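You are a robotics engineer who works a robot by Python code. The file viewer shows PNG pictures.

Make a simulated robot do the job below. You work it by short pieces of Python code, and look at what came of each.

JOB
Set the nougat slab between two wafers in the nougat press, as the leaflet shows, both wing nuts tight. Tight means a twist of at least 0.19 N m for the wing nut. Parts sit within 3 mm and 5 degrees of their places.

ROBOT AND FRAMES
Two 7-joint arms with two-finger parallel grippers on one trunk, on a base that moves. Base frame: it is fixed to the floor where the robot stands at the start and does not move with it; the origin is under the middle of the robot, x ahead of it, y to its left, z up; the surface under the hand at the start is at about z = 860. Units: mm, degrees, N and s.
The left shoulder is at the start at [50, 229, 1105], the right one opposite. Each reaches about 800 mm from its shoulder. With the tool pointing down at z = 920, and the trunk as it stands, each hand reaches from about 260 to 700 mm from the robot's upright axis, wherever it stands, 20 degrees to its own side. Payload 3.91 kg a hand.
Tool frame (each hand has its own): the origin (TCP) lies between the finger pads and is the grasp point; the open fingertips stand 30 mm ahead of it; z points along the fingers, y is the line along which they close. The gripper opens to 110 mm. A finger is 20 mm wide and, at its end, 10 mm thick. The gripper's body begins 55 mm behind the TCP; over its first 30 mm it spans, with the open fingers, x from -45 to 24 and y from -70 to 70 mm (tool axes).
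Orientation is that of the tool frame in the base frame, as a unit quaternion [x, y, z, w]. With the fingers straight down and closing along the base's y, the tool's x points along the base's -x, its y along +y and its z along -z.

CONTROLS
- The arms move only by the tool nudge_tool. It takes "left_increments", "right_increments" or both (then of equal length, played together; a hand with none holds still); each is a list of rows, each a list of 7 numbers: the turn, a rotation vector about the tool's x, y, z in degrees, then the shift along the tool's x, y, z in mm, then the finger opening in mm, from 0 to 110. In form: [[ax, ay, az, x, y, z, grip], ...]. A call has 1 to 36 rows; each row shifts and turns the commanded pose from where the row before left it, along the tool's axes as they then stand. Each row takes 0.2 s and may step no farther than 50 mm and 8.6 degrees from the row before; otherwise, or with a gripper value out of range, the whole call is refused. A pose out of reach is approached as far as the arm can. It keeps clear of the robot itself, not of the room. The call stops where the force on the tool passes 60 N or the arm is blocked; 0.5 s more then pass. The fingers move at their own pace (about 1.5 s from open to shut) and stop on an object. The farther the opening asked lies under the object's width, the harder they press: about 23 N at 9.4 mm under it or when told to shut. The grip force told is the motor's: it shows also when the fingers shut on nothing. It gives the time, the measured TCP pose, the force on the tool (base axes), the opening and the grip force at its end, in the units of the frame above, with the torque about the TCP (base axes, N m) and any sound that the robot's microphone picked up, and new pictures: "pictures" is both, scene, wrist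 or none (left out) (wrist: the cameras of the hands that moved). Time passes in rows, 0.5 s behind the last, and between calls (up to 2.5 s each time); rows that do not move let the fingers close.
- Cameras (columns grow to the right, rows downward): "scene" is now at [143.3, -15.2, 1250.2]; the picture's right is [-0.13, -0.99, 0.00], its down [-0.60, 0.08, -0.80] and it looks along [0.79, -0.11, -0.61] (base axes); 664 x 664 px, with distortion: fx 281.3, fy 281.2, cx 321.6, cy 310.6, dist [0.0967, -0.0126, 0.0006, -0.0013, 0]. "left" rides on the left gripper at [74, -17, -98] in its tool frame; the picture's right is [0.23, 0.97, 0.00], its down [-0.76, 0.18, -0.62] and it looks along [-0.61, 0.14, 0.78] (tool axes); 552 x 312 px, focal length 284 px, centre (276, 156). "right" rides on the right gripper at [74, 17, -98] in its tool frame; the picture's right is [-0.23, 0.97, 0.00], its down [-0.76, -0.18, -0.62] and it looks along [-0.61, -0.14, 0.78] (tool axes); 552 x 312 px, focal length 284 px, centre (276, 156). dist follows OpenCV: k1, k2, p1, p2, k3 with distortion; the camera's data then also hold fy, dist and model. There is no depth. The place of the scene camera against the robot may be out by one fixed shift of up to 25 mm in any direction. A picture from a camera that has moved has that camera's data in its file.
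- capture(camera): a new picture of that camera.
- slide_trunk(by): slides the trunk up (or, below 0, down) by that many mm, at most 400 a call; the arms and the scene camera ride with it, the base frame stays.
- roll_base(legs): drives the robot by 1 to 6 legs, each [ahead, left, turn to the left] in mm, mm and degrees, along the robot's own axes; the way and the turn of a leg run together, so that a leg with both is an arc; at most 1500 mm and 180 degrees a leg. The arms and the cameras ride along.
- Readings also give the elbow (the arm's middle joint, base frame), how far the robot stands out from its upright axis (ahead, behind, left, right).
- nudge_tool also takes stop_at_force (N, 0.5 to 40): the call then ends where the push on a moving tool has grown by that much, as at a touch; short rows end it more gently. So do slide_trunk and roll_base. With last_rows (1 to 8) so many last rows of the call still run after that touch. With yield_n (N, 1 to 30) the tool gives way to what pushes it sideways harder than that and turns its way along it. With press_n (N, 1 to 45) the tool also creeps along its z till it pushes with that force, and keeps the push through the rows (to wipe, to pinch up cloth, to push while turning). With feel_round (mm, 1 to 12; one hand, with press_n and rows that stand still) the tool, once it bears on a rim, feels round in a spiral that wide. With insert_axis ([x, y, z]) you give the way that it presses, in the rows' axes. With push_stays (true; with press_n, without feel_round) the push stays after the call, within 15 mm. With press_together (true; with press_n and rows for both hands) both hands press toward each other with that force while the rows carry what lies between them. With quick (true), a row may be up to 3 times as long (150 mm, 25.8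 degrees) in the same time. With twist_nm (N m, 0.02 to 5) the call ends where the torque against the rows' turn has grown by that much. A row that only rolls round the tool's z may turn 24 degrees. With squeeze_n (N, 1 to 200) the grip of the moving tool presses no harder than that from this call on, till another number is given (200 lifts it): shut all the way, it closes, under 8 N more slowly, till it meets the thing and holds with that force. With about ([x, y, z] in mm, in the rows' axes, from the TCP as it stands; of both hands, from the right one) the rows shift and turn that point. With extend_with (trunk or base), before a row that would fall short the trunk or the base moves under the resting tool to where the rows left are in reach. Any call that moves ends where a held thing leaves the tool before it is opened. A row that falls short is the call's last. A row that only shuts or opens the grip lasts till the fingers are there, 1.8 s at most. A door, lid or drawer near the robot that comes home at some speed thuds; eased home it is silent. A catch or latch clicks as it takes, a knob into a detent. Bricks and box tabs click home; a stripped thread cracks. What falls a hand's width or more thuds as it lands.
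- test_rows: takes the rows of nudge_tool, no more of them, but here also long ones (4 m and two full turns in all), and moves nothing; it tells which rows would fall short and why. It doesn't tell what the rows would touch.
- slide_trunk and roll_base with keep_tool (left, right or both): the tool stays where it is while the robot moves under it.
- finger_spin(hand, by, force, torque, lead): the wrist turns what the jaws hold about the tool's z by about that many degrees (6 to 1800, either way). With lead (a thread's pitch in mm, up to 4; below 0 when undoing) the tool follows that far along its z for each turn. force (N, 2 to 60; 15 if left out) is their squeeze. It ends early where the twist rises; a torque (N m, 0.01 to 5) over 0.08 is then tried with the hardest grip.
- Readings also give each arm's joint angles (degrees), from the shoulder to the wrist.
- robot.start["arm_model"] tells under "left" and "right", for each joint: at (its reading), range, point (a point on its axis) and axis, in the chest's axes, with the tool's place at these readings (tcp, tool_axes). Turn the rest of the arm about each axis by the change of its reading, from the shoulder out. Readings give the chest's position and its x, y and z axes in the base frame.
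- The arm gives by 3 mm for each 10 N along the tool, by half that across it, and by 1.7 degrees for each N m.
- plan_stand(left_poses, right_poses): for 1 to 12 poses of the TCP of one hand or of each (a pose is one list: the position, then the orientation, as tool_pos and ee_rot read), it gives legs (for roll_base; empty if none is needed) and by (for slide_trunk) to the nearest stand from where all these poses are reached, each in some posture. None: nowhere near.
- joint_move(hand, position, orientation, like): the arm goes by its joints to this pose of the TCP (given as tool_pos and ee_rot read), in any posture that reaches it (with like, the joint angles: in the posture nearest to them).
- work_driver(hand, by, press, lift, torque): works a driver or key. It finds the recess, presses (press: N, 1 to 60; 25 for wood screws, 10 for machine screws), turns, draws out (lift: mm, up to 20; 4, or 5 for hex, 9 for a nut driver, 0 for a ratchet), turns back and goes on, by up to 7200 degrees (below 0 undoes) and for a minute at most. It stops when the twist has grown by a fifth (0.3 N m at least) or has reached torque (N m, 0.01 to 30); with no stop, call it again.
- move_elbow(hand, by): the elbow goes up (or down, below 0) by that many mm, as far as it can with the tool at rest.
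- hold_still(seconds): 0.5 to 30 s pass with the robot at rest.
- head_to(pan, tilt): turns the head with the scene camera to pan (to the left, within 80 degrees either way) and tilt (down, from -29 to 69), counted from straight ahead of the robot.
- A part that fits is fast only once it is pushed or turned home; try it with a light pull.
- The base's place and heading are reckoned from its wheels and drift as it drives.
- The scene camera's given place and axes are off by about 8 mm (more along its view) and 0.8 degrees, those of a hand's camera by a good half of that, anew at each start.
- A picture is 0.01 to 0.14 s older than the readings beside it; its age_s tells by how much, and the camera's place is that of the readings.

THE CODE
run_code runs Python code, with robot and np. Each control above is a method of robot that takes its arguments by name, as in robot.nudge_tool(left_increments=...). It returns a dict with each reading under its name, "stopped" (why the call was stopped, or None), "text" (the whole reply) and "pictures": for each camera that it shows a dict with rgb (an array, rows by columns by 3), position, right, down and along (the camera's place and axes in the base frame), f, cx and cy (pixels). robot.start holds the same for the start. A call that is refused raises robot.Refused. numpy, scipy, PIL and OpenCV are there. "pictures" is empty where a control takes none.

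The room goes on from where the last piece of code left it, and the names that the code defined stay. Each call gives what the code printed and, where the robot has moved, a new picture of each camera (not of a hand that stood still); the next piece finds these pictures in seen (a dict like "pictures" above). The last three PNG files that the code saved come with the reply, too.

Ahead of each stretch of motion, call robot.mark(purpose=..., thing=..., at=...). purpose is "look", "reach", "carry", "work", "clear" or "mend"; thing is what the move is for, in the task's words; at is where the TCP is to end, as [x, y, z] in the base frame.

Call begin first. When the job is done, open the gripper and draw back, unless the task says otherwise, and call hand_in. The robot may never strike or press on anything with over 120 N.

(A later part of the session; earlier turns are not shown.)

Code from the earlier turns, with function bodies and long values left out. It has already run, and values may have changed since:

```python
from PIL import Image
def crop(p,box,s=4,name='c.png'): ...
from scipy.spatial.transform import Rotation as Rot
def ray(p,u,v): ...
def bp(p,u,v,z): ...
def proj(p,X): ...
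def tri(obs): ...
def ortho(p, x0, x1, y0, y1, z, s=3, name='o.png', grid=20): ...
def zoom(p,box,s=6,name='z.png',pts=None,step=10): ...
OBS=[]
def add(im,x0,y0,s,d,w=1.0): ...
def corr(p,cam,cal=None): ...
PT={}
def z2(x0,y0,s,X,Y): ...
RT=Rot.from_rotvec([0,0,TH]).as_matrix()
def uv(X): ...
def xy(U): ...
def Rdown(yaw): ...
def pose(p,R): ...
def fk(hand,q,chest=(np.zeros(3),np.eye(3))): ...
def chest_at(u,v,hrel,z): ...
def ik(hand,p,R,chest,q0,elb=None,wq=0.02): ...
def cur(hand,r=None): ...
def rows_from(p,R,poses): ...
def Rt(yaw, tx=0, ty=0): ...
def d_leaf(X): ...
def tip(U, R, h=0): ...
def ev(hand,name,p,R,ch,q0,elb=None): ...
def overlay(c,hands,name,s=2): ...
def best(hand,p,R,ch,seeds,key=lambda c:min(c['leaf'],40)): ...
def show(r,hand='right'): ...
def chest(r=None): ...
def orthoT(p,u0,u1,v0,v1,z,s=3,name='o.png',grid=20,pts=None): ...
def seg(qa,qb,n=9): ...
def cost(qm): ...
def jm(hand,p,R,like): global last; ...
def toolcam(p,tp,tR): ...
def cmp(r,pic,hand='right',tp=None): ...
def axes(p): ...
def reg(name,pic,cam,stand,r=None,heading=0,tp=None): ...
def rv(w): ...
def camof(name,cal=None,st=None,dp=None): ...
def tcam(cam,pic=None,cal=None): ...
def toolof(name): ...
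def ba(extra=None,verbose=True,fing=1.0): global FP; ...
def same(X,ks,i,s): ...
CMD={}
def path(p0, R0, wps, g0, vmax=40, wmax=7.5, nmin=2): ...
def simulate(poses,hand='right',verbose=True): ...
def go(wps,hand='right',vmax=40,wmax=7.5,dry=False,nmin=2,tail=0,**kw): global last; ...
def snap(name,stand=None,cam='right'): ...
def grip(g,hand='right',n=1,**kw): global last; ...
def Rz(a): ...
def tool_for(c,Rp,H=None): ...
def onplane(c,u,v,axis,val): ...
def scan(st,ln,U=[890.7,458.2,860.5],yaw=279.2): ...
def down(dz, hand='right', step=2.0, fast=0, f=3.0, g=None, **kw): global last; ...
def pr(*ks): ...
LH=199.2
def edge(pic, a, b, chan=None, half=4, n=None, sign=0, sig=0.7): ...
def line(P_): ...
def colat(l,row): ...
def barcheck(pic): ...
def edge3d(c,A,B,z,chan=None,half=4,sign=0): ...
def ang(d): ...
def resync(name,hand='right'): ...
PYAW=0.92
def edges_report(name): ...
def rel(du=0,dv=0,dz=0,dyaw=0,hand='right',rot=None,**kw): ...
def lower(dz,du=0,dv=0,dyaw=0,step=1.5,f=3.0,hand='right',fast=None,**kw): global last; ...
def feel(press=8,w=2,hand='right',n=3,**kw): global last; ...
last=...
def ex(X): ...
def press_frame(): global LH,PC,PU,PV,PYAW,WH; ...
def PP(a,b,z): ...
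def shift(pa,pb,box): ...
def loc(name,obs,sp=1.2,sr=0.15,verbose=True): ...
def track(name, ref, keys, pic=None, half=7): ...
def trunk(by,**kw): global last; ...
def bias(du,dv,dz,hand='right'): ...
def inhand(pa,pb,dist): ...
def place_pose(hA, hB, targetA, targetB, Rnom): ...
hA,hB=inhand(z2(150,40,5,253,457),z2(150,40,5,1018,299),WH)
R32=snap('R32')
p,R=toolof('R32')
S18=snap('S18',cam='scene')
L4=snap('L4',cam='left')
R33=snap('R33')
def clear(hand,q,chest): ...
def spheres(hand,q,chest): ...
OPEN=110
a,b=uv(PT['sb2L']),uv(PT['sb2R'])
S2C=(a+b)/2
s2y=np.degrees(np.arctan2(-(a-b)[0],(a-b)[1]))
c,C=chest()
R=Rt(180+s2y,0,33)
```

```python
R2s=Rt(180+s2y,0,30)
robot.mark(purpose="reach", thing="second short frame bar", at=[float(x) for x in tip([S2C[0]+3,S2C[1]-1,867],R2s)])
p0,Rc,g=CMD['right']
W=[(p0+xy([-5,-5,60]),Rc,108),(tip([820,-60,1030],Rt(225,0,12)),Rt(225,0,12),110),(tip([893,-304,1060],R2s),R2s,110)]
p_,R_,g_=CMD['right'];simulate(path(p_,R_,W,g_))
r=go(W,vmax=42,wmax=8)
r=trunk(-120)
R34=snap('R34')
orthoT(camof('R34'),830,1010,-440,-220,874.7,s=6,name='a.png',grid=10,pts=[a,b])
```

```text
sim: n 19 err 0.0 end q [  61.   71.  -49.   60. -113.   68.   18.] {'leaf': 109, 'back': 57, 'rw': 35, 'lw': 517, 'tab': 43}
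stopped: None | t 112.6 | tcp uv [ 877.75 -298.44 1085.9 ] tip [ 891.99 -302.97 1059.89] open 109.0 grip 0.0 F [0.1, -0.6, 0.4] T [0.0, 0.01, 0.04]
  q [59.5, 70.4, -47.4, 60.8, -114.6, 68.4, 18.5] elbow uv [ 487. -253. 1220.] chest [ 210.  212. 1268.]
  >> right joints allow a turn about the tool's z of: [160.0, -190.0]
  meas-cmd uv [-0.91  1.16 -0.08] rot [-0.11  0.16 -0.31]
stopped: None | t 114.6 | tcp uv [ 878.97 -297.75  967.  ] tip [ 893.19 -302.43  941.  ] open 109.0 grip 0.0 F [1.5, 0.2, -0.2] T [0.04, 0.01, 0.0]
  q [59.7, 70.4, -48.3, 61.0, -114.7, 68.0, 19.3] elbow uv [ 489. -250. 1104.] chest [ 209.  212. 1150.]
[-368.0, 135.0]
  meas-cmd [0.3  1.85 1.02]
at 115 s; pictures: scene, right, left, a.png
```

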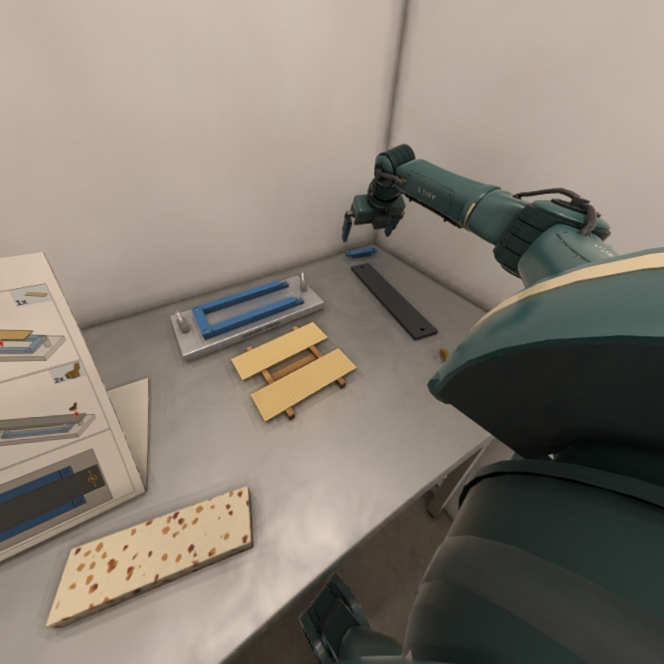

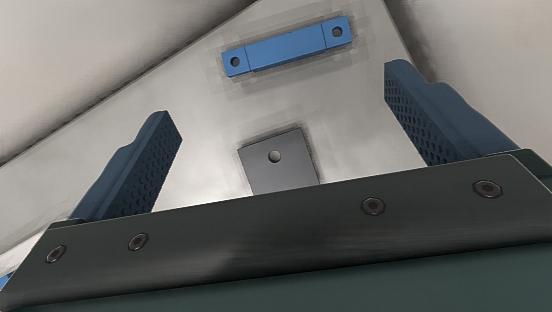

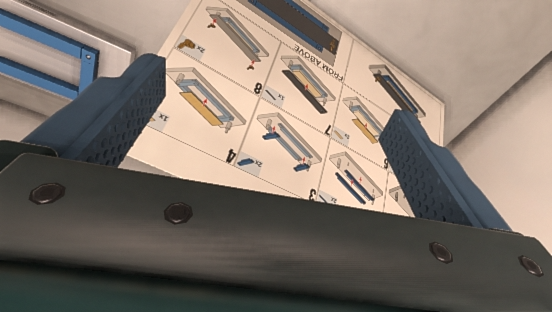

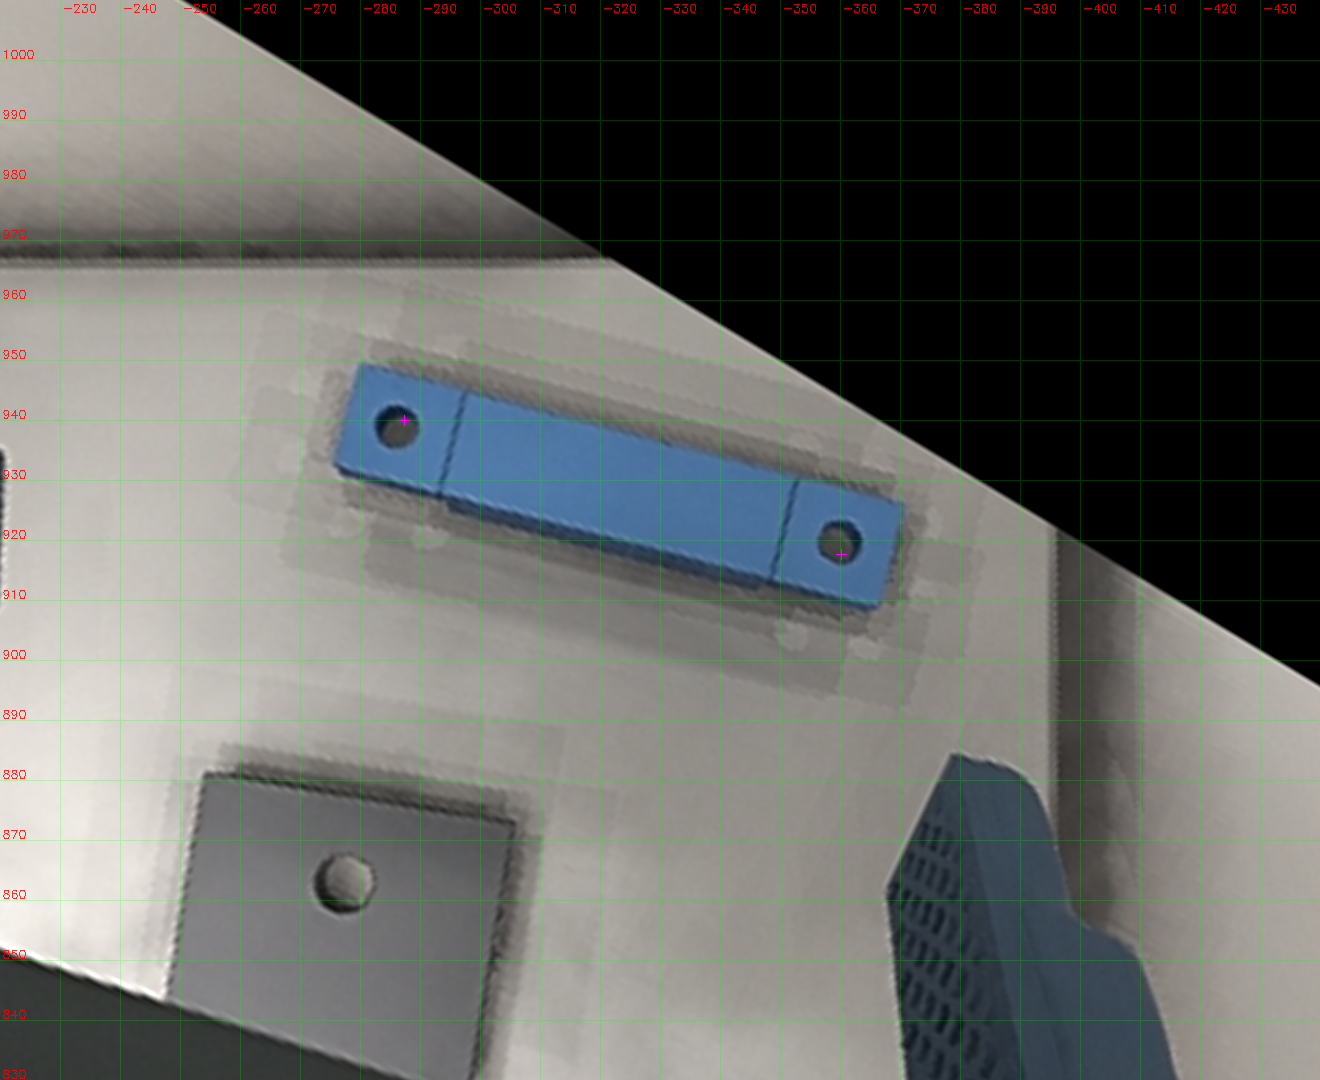

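```python
c=camof('R34')
for k,P_,z in(('sb2L',(939.0,-286.0),874.7),('sb2R',(919.7,-359.8),874.7),('lidf',(862.75,-277.4),874.7),('lidFL',(881.3,-254.0),874.7),('lidFR',(873.0,-306.0),874.7)):
    h=proj(c,xy([*P_,z]))[0];OBS.append(('R34',k,h[0],h[1],1.2))
    if k not in PT: PT[k]=bp(c,*h,869)
a,b=np.array([939.0,-286.0,874.7]),np.array([919.7,-359.8,874.7]);S2C=(a+b)/2;s2y=np.degrees(np.arctan2(-(a-b)[0],(a-b)[1]))
R2s=Rt(180+s2y,0,30);ex_=uv(Rt(180+s2y).apply([1,0,0]));G2=S2C+2.5*ex_;G2[2]=867
bias(0,1.0,0.5)
ev('right','sb2',tip(G2,R2s),R2s,chest(),last['right_joint angles'])
r=go([(tip(G2-6*ex_+[0,0,22],R2s),R2s,110)],vmax=20)
R35=snap('R35');orthoT(camof('R35'),880,980,-400,-250,874.7,s=7,name='a.png',grid=10,pts=[a,b])
```

```text
sb2        err   0.0 [  64.   56.  -48.   30. -113.   57.   -2.] elb [ 543. -196. 1080.] {'leaf': 388, 'back': 18, 'rw': 15, 'lw': 713, 'tab': 5}
stopped: None | t 116.3 | tcp uv [ 911.61 -316.63  915.1 ] tip [ 926.07 -320.63  889.12] open 109.0 grip 0.0 F [0.1, 0.8, 0.3] T [-0.01, -0.01, -0.01]
  q [62.9, 59.6, -48.4, 38.6, -114.1, 60.3, 3.6] elbow uv [ 528. -213. 1087.] chest [ 209.  212. 1150.]
  >> right joints allow a turn about the tool's z of: [170.0, -170.0]
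  meas-cmd uv [0.16 1.59 0.12] rot [-0.27  0.07 -0.33]
at 116 s; pictures: scene, right, a.png
```

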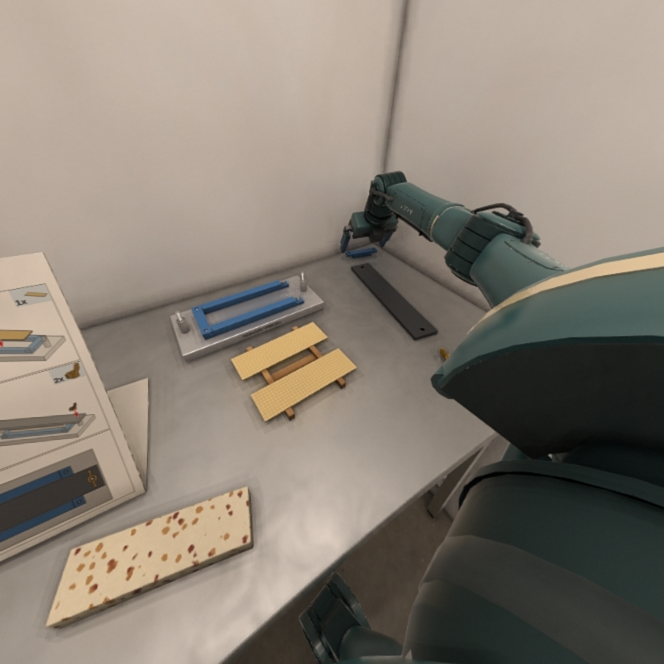

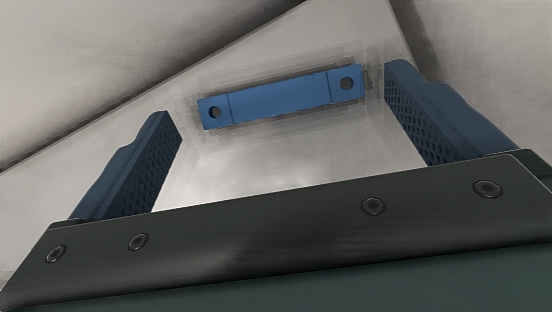

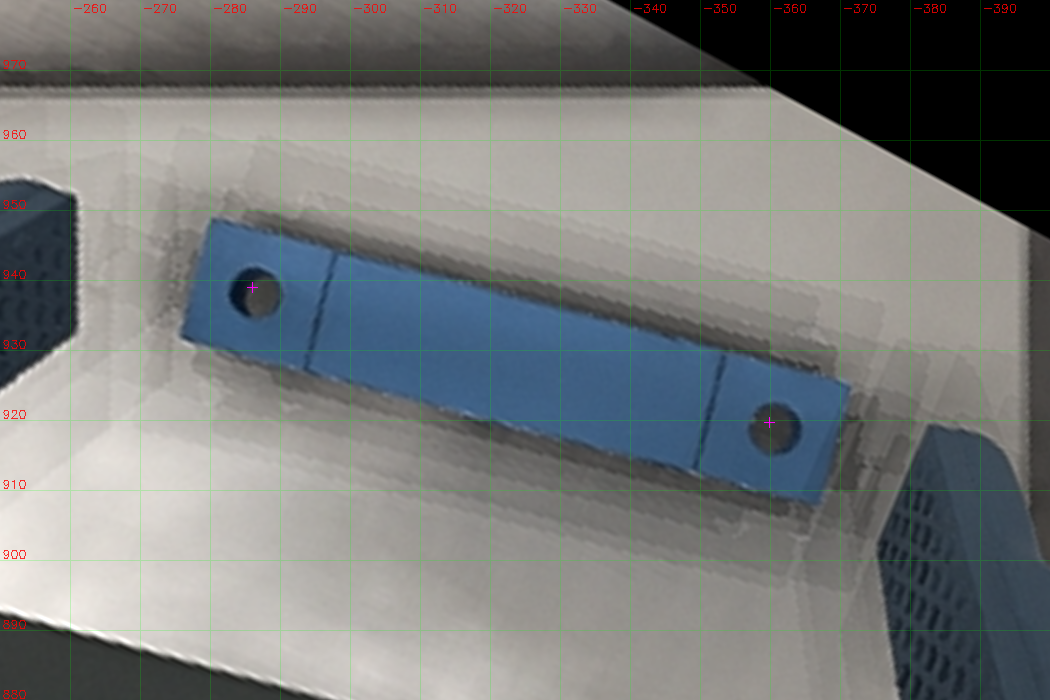

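```python
r=go([(tip(G2+[-0.6,-1.2,0],R2s),R2s,110)],vmax=6,stop_at_force=5)
if not r['stopped']:
    r=grip(0)
    R36=snap('R36')
    r=rel(-2,0.5,8,vmax=4,tail=3)
    R37=snap('R37')
    Image.fromarray(np.vstack([zoom(R36,(150,40,410,160),5,None),zoom(R37,(150,40,410,160),5,None)])).save('a.png')
```

```text
stopped: None | t 118.0 | tcp uv [ 916.98 -321.39  890.8 ] tip [ 931.44 -325.39  864.82] open 109.0 grip 0.1 F [0.4, -0.3, 0.7] T [-0.02, 0.01, -0.03]
  q [63.6, 55.6, -48.3, 30.3, -113.5, 56.8, -1.1] elbow uv [ 543. -195. 1082.] chest [ 209.  212. 1150.]
  >> right joints allow a turn about the tool's z of: [170.0, -170.0]
  meas-cmd uv [ 0.32 -0.45 -2.18] rot [-0.27  0.07 -0.33]
stopped: None | t 119.0 | tcp uv [ 916.72 -321.73  890.8 ] tip [ 931.18 -325.74  864.82] open 92.8 grip 22.6 F [0.2, 0.2, 0.6] T [-0.01, 0.04, -0.02]
  q [63.6, 55.7, -48.3, 30.3, -113.5, 56.9, -1.1] elbow uv [ 543. -195. 1082.] chest [ 209.  212. 1150.]
  >> right joints allow a turn about the tool's z of: [170.0, -170.0]
stopped: None | t 120.7 | tcp uv [ 912.97 -320.98  898.6 ] tip [ 927.42 -325.    872.62] open 92.8 grip 23.0 F [-0.5, 0.7, -0.8] T [0.01, 0.03, -0.02]
  q [62.8, 57.8, -48.4, 34.4, -113.5, 58.2, 1.2] elbow uv [ 537. -205. 1078.] chest [ 209.  212. 1150.]
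  >> right joints allow a turn about the tool's z of: [170.0, -170.0]
  meas-cmd uv [-1.68 -0.54 -2.38] rot [-0.24  0.07 -0.44]
at 121 s; pictures: scene, right, a.png
```

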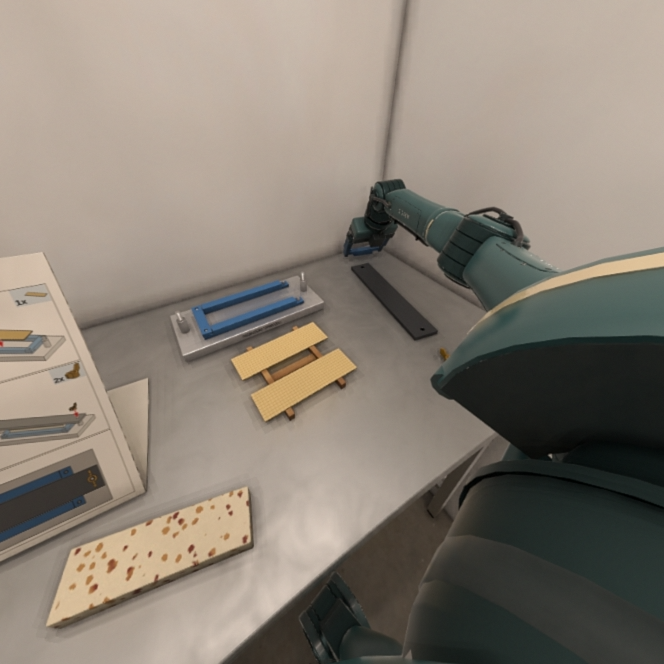

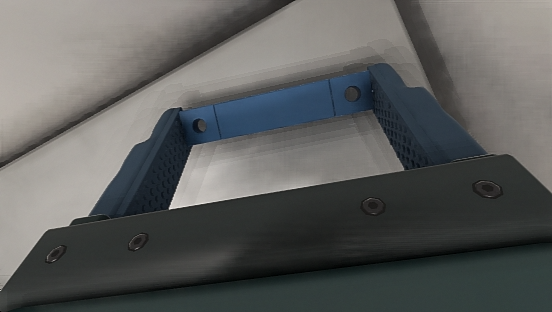

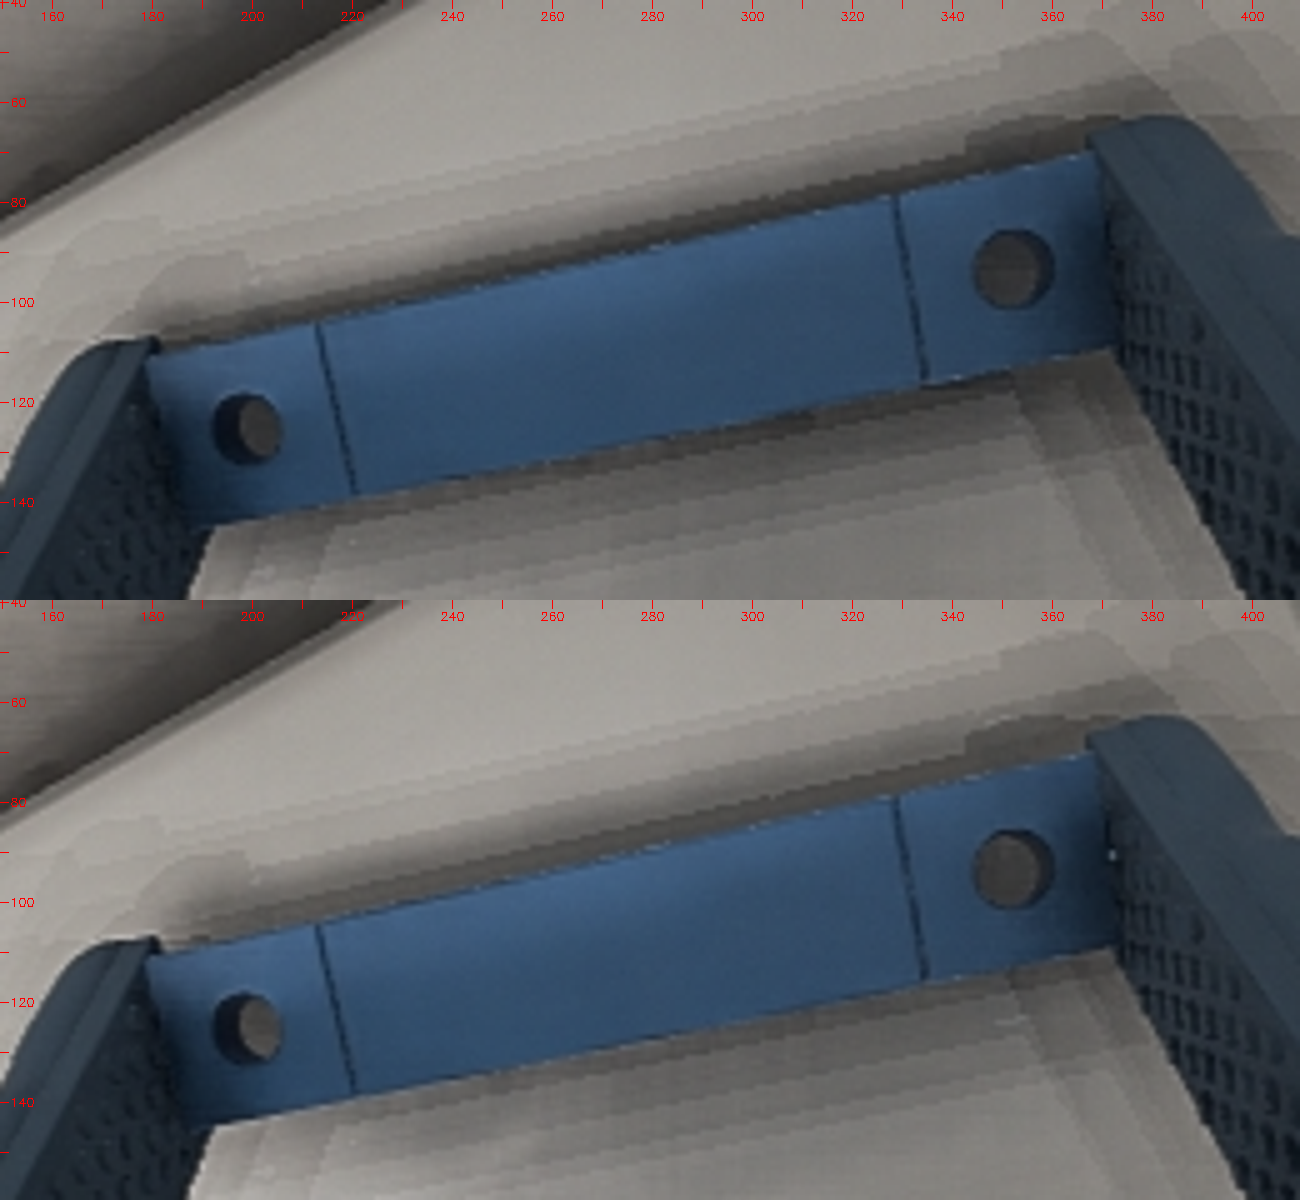

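```python
tc=tcam('right')
def inhand2(pa,pb,dist,n):
    # both points on a plane with normal n (tool axes)
    for d in np.arange(0,40,0.02):
        X=[]
        for px in(pa,pb):
            o,r_=ray(tc,*px);X.append(o+r_*(d-o@n)/(r_@n))
        if np.linalg.norm(X[0]-X[1])>=dist: return X
p36,R36m=toolof('R36');nrm=R36m.inv().apply([0,0,-1])
hA,hB=inhand2(z2(150,40,5,247,429),z2(150,40,5,1013,269),WH,nrm);print(hA,hB,uv(p36+R36m.apply(hA)),uv(p36+R36m.apply(hB)))
TOP=897.3
Rnom=Rot.from_rotvec([0,0,np.radians(270-180-s2y)])*R36m
pS,RS=place_pose(hA,hB,xy(PP(-WH/2,-LH/2,TOP)),xy(PP(WH/2,-LH/2,TOP)),Rnom);TS=uv(pS+RS.apply([0,0,30]));print(TS)
robot.mark(purpose="carry", thing="short frame bar onto the right pins", at=[float(x) for x in pS])
def Ry(y): return Rot.from_rotvec([0,0,np.radians(y-270)])*RS
W=[(tip([885,-290,900],Ry(180)),Ry(180),0),(tip([838,-160,948],Ry(245)),Ry(245),0),(tip(TS+[0,-8,60],RS),RS,0),(tip(TS+[0,0,42],RS),RS,0),(tip(TS+[0,0,19],RS),RS,0)]
p_,R_,g_=CMD['right'];OPEN=93;simulate(path(p_,R_,W,g_))
r=go(W,vmax=22,wmax=5.5,tail=1)
R38=snap('R38')
zoom(R38,(140,20,420,200),5,'a.png',pts=proj(camof('R38'),[PT[k] for k in('pinNRt','pinFRt','stR')]))
```

```text
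[  2.83 -37.85  19.37] [ 2.91 38.34 19.85] [ 937.89 -287.83  875.3 ] [ 918.47 -361.5   875.3 ]
[835.74 -44.9  886.87]
sim: n 18 err 0.0 end q [ 61.  56. -49.  60. -82.  89. -77.] {'leaf': 314, 'back': 27, 'rw': 26, 'lw': 713, 'tab': 17}
stopped: None | t 125.9 | tcp uv [837.86 -57.89 929.7 ] tip [838.07 -42.96 903.68] open 92.8 grip 22.7 F [-0.6, 0.2, 2.2] T [0.0, -0.08, -0.01]
  q [59.6, 54.7, -45.6, 60.0, -85.2, 90.2, -76.6] elbow uv [ 538. -191. 1067.] chest [ 209.  212. 1150.]
  >> right joints allow a turn about the tool's z of: [250.0, -90.0]
  meas-cmd uv [ 2.17  2.03 -2.14] rot [-0.19  0.04 -0.67]
at 126 s; pictures: scene, right, a.png
```

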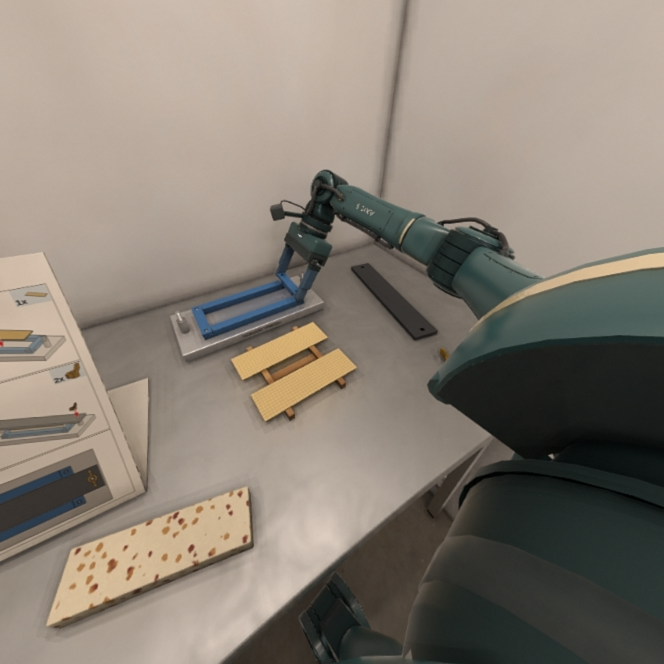

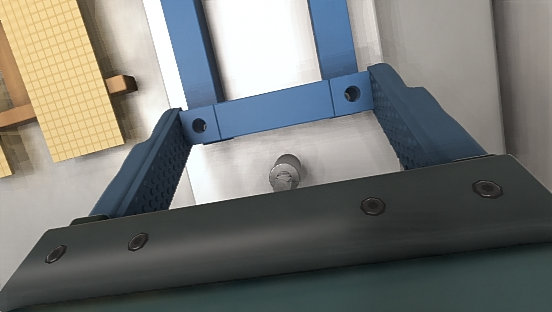

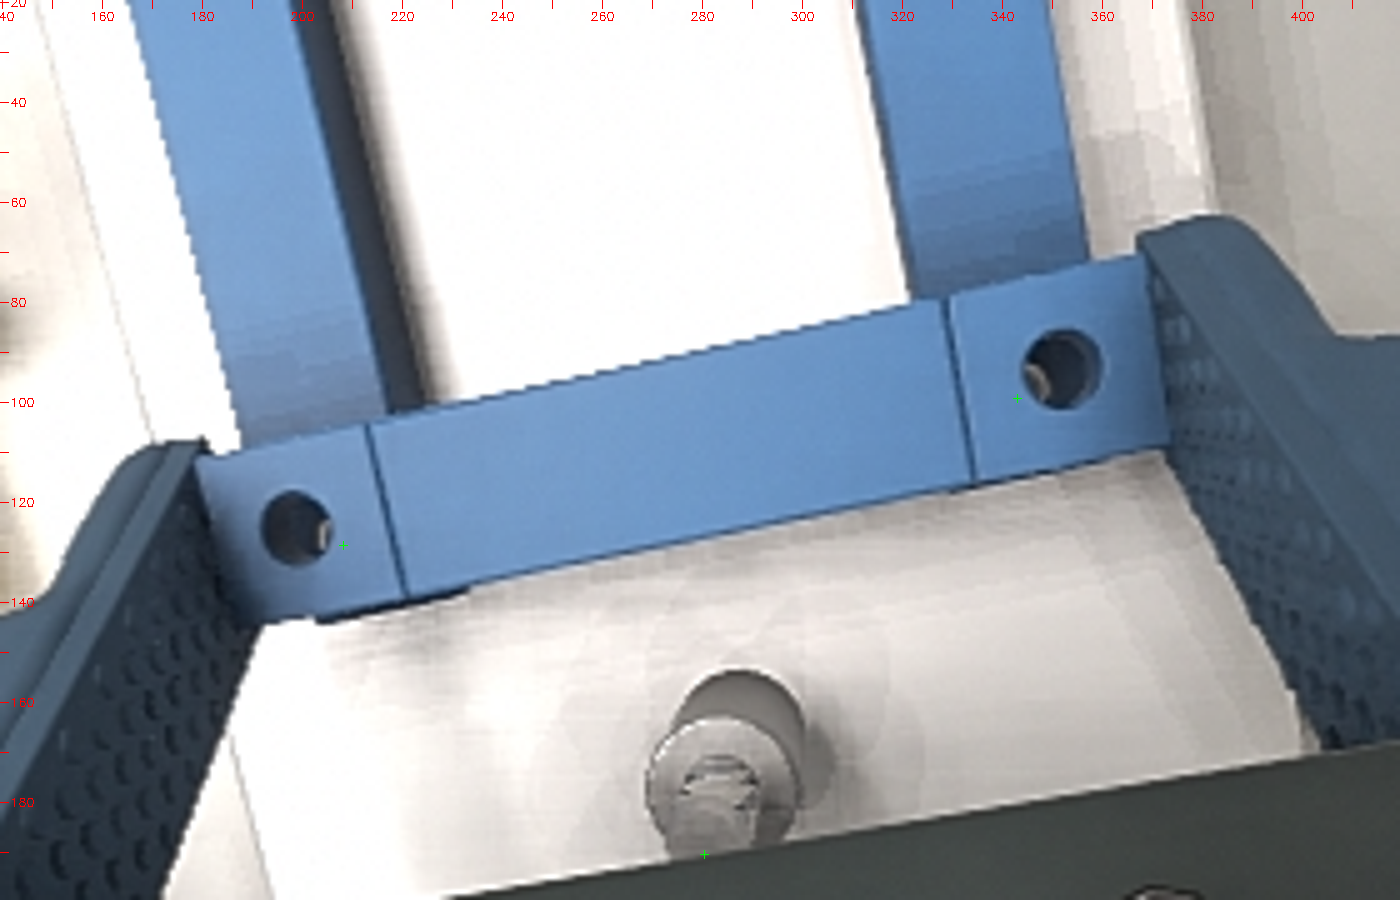

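```python
PT['postRt']=PT['stR'].copy();PT['postRt'][2]=PT['postLt'][2];PT['postRb']=PT['stR'].copy();PT['postRb'][2]=PT['pinNRb'][2]
orthoT(camof('R38'),770,910,-100,20,897.3,s=8,name='a.png',grid=10,pts=[uv(PT[k]) for k in('pinNRt','pinFRt')])
zoom(R38,(255,140,315,200),14,'b.png',pts=proj(camof('R38'),[PT[k] for k in('postRt','postRb','stR')]))
Image.fromarray(np.hstack([zoom(R38,(185,110,215,140),20,None),zoom(R38,(337,78,367,108),20,None)])).save('c.png')
def bars(name,v0,v1):
    c=camof(name);out=[]
    for nm,a in(('near out',-WH/2-8.85),('near in',-WH/2+8.85),('far in',WH/2-8.85),('far out',WH/2+8.85)):
        m,d=edge3d(c,PP(a,v0,897.3),PP(a,v1,897.3),897.3,[0,0,1] if nm=='near in' else [1,0,0],half=6);out.append(round((np.append(m,0)-PC)@PU-a,2));print(nm,'off',out[-1],'ang',round(ang(d)-PYAW,2),end='; ')
    print()
bars('R38',-45,-82)
```

```text
near out off 0.71 ang 0.07; near in off 0.42 ang 0.04; far in off -0.47 ang -0.11; far out off 0.84 ang -0.19;
at 126 s; pictures: a.png, b.png, c.png
```

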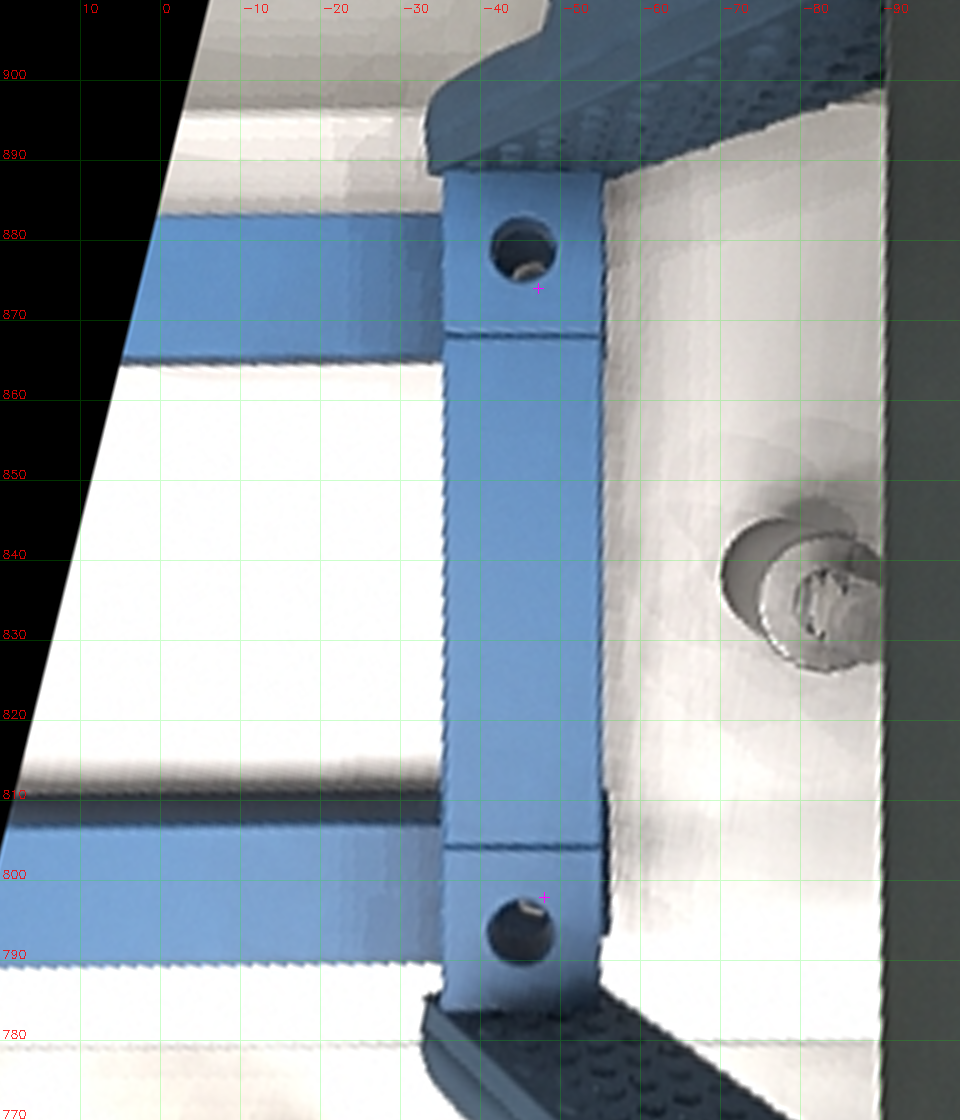

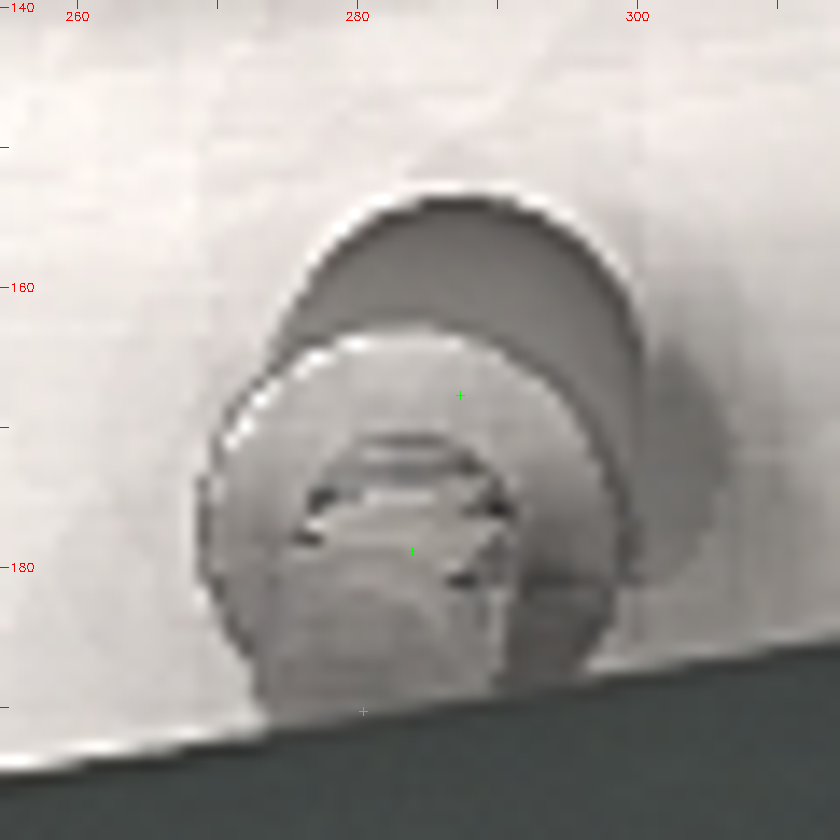

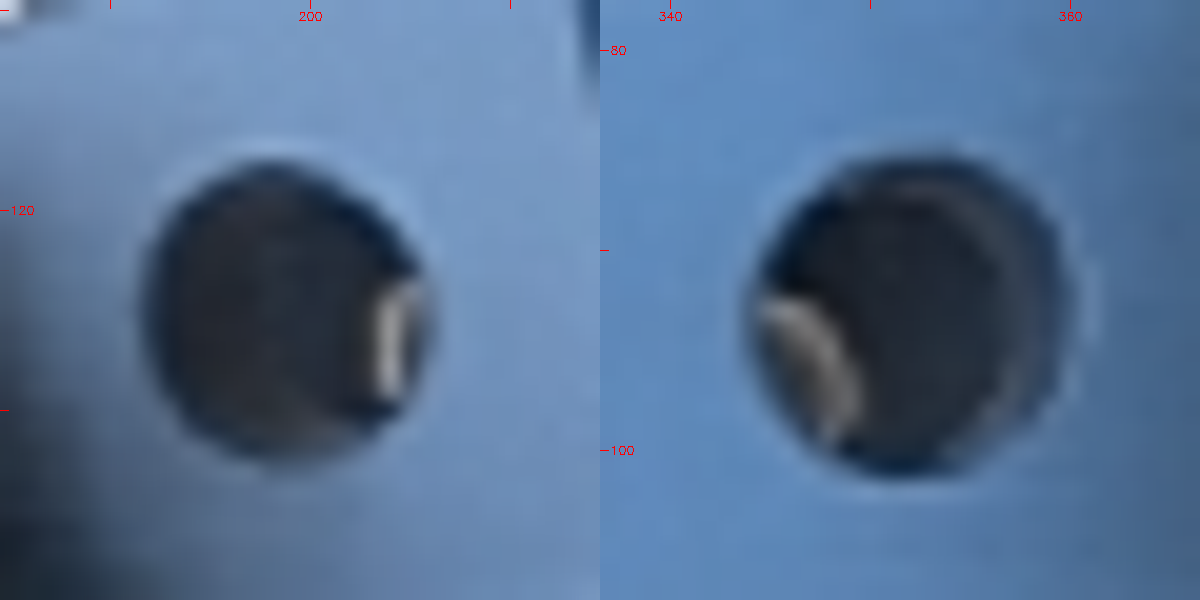

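```python
robot.mark(purpose="work", thing="short frame bar onto the right pins", at=[float(x) for x in pS])
r=rel(-1.7,-1.3,0.8,0.55,nmin=2)
r=lower(6.3,step=1.0,f=3)
R39=snap('R39');bars('R39',-45,-82)
p,R=toolof('R39');print('tip',uv(p+R.apply([0,0,30])),'holes-pins',uv(p+R.apply(hA)-PT['pinNRt']),uv(p+R.apply(hB)-PT['pinFRt']))
zoom(R39,(255,140,315,200),10,'b.png',pts=proj(camof('R39'),[PT[k] for k in('postRt','postRb','stR')]))
pp=proj(camof('R39'),[PT[k] for k in('pinNRt','pinFRt')])
Image.fromarray(np.hstack([zoom(R39,(185,110,215,140),20,None,pts=pp),zoom(R39,(337,78,367,108),20,None,pts=pp)])).save('c.png')
```

```text
stopped: None | t 126.5 | tcp uv [835.87 -58.8  930.  ] tip [836.07 -43.86 903.99] open 92.8 grip 23.0 F [0.1, 0.4, 2.0] T [0.04, -0.09, -0.05]
  q [59.2, 55.1, -45.4, 60.6, -84.9, 90.1, -77.1] elbow uv [ 536. -193. 1068.] chest [ 209.  212. 1150.]
  >> right joints allow a turn about the tool's z of: [250.0, -90.0]
  meas-cmd uv [ 1.88  2.42 -2.64] rot [-0.17 -0.28 -0.64]
stopped: None | t 128.3 | tcp uv [835.12 -60.53 922.9 ] tip [835.22 -45.63 896.86] open 92.8 grip 22.8 F [0.6, -0.1, 0.0] T [-0.04, -0.01, -0.01]
  q [58.4, 55.1, -45.5, 60.5, -84.8, 89.5, -77.5] elbow uv [ 536. -198. 1064.] chest [ 209.  212. 1150.]
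  >> right joints allow a turn about the tool's z of: [250.0, -90.0]
near out off 0.84 ang 0.07; near in off 0.68 ang 0.08; far in off -0.71 ang -0.14; far out off 1.33 ang -2.5; 
tip [835.09 -45.62 896.32] holes-pins [-0.68 -0.56 10.71] [-0.67 -0.79 10.82]
at 128 s; pictures: scene, right, b.png, c.png
```

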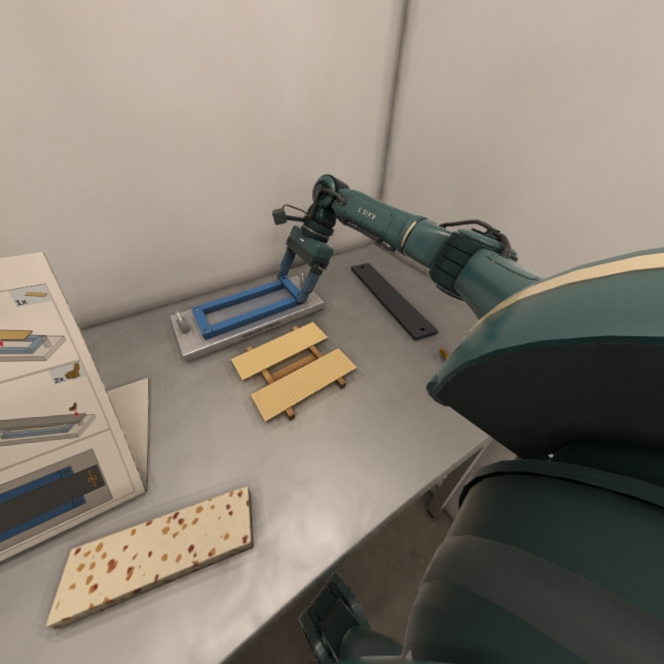

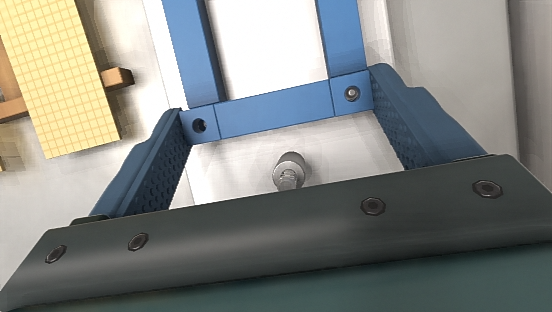

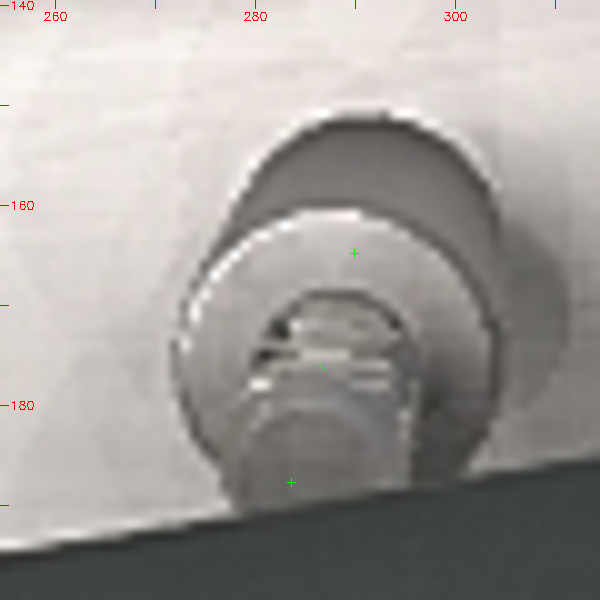

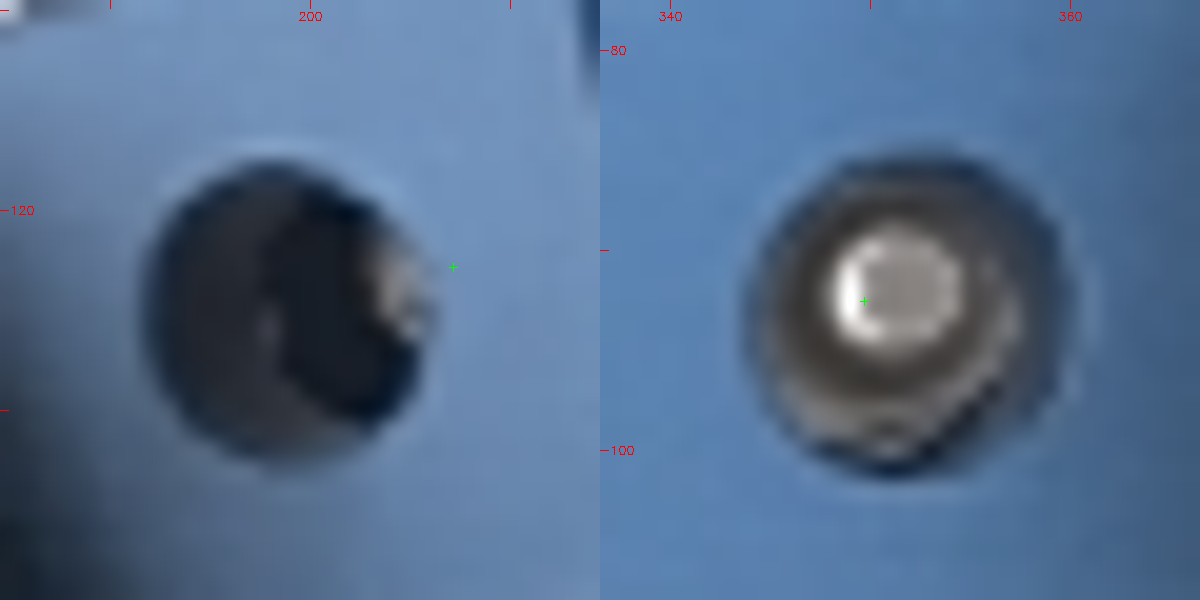

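```python
r=lower(8,du=0.7,dv=0.5,step=0.8,f=4)
R40=snap('R40')
p,R=toolof('R40');print('tip',uv(p+R.apply([0,0,30])),'holes-pins',uv(p+R.apply(hA)-PT['pinNRt']),uv(p+R.apply(hB)-PT['pinFRt']))
pp=proj(camof('R40'),[PT[k] for k in('pinNRt','pinFRt')])
Image.fromarray(np.hstack([zoom(R40,(185,110,215,140),20,None,pts=pp),zoom(R40,(337,78,367,108),20,None,pts=pp)])).save('c.png')
```

```text
stopped: stopped in row 6 (right hand): the force on the tool changed by as much as was asked; the commanded pose now lies on the row's line, as far along as the tool got | t 130.0 | tcp uv [835.2  -59.71 922.5 ] tip [835.3  -44.81 896.46] open 92.8 grip 23.0 F [-0.6, 0.4, 0.6] T [0.01, 0.03, -0.02]
  q [58.5, 55.0, -45.6, 60.4, -84.9, 89.5, -77.4] elbow uv [ 538. -194. 1066.] chest [ 209.  212. 1150.]
  >> right joints allow a turn about the tool's z of: [250.0, -90.0]
  >> stopped in row 6 (right hand): the force on the tool changed by as much as was asked; the commanded pose now lies on the row's line, as far along as the tool got
tip [835.21 -44.37 896.19] holes-pins [-0.54  0.65 10.61] [-0.54  0.5  10.67]
at 130 s; pictures: scene, c.png
```

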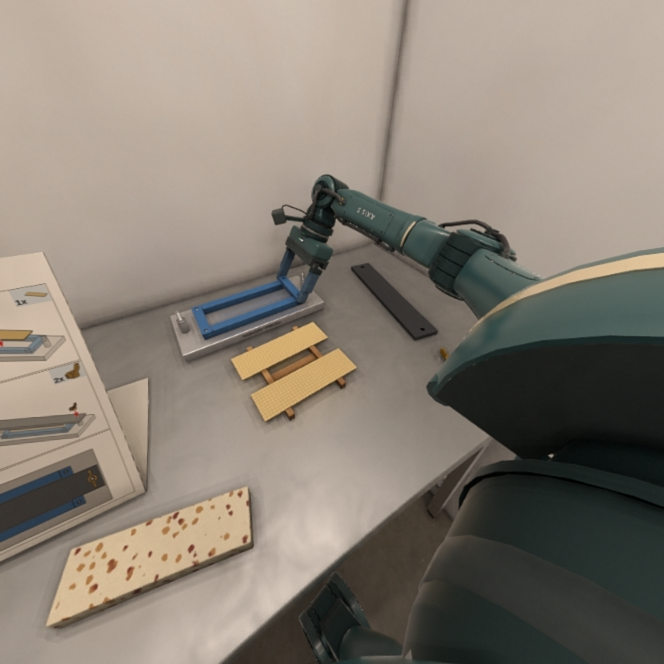

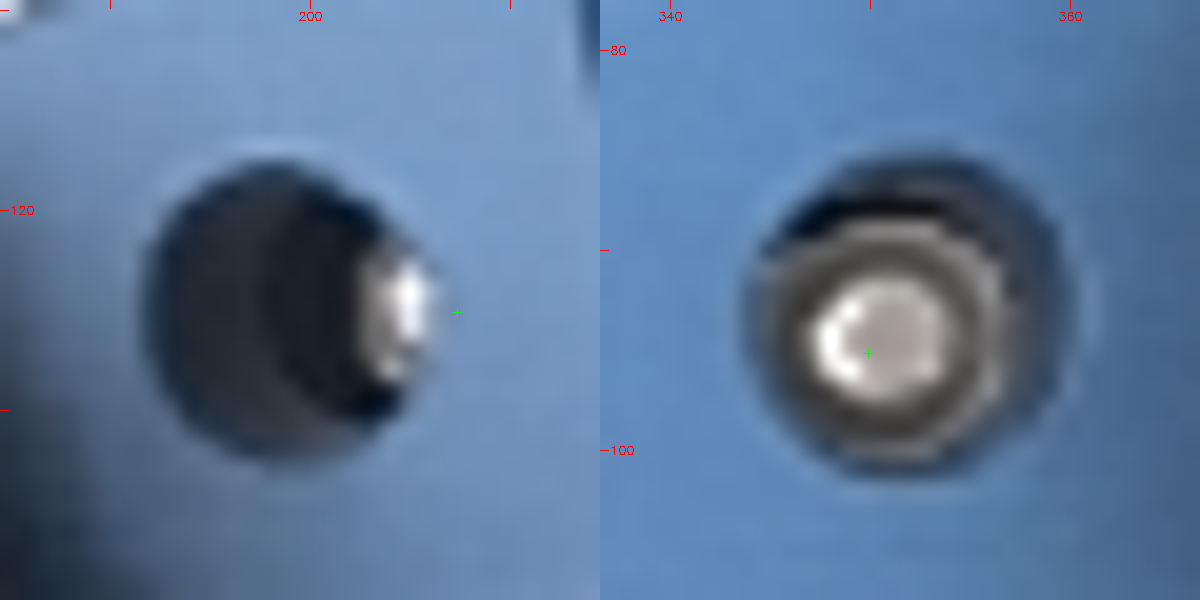

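```python
r=grip(106)
R41=snap('R41')
zoom(R41,(140,20,420,200),5,'a.png')
```

```text
stopped: None | t 130.6 | tcp uv [835.2  -59.71 922.4 ] tip [835.22 -44.82 896.36] open 105.8 grip 0.1 F [-0.9, 0.0, -0.3] T [0.02, 0.0, -0.02]
  q [58.5, 55.0, -45.6, 60.4, -84.9, 89.5, -77.4] elbow uv [ 538. -194. 1066.] chest [ 209.  212. 1150.]
  >> right joints allow a turn about the tool's z of: [250.0, -90.0]
at 131 s; pictures: scene, right, a.png
```

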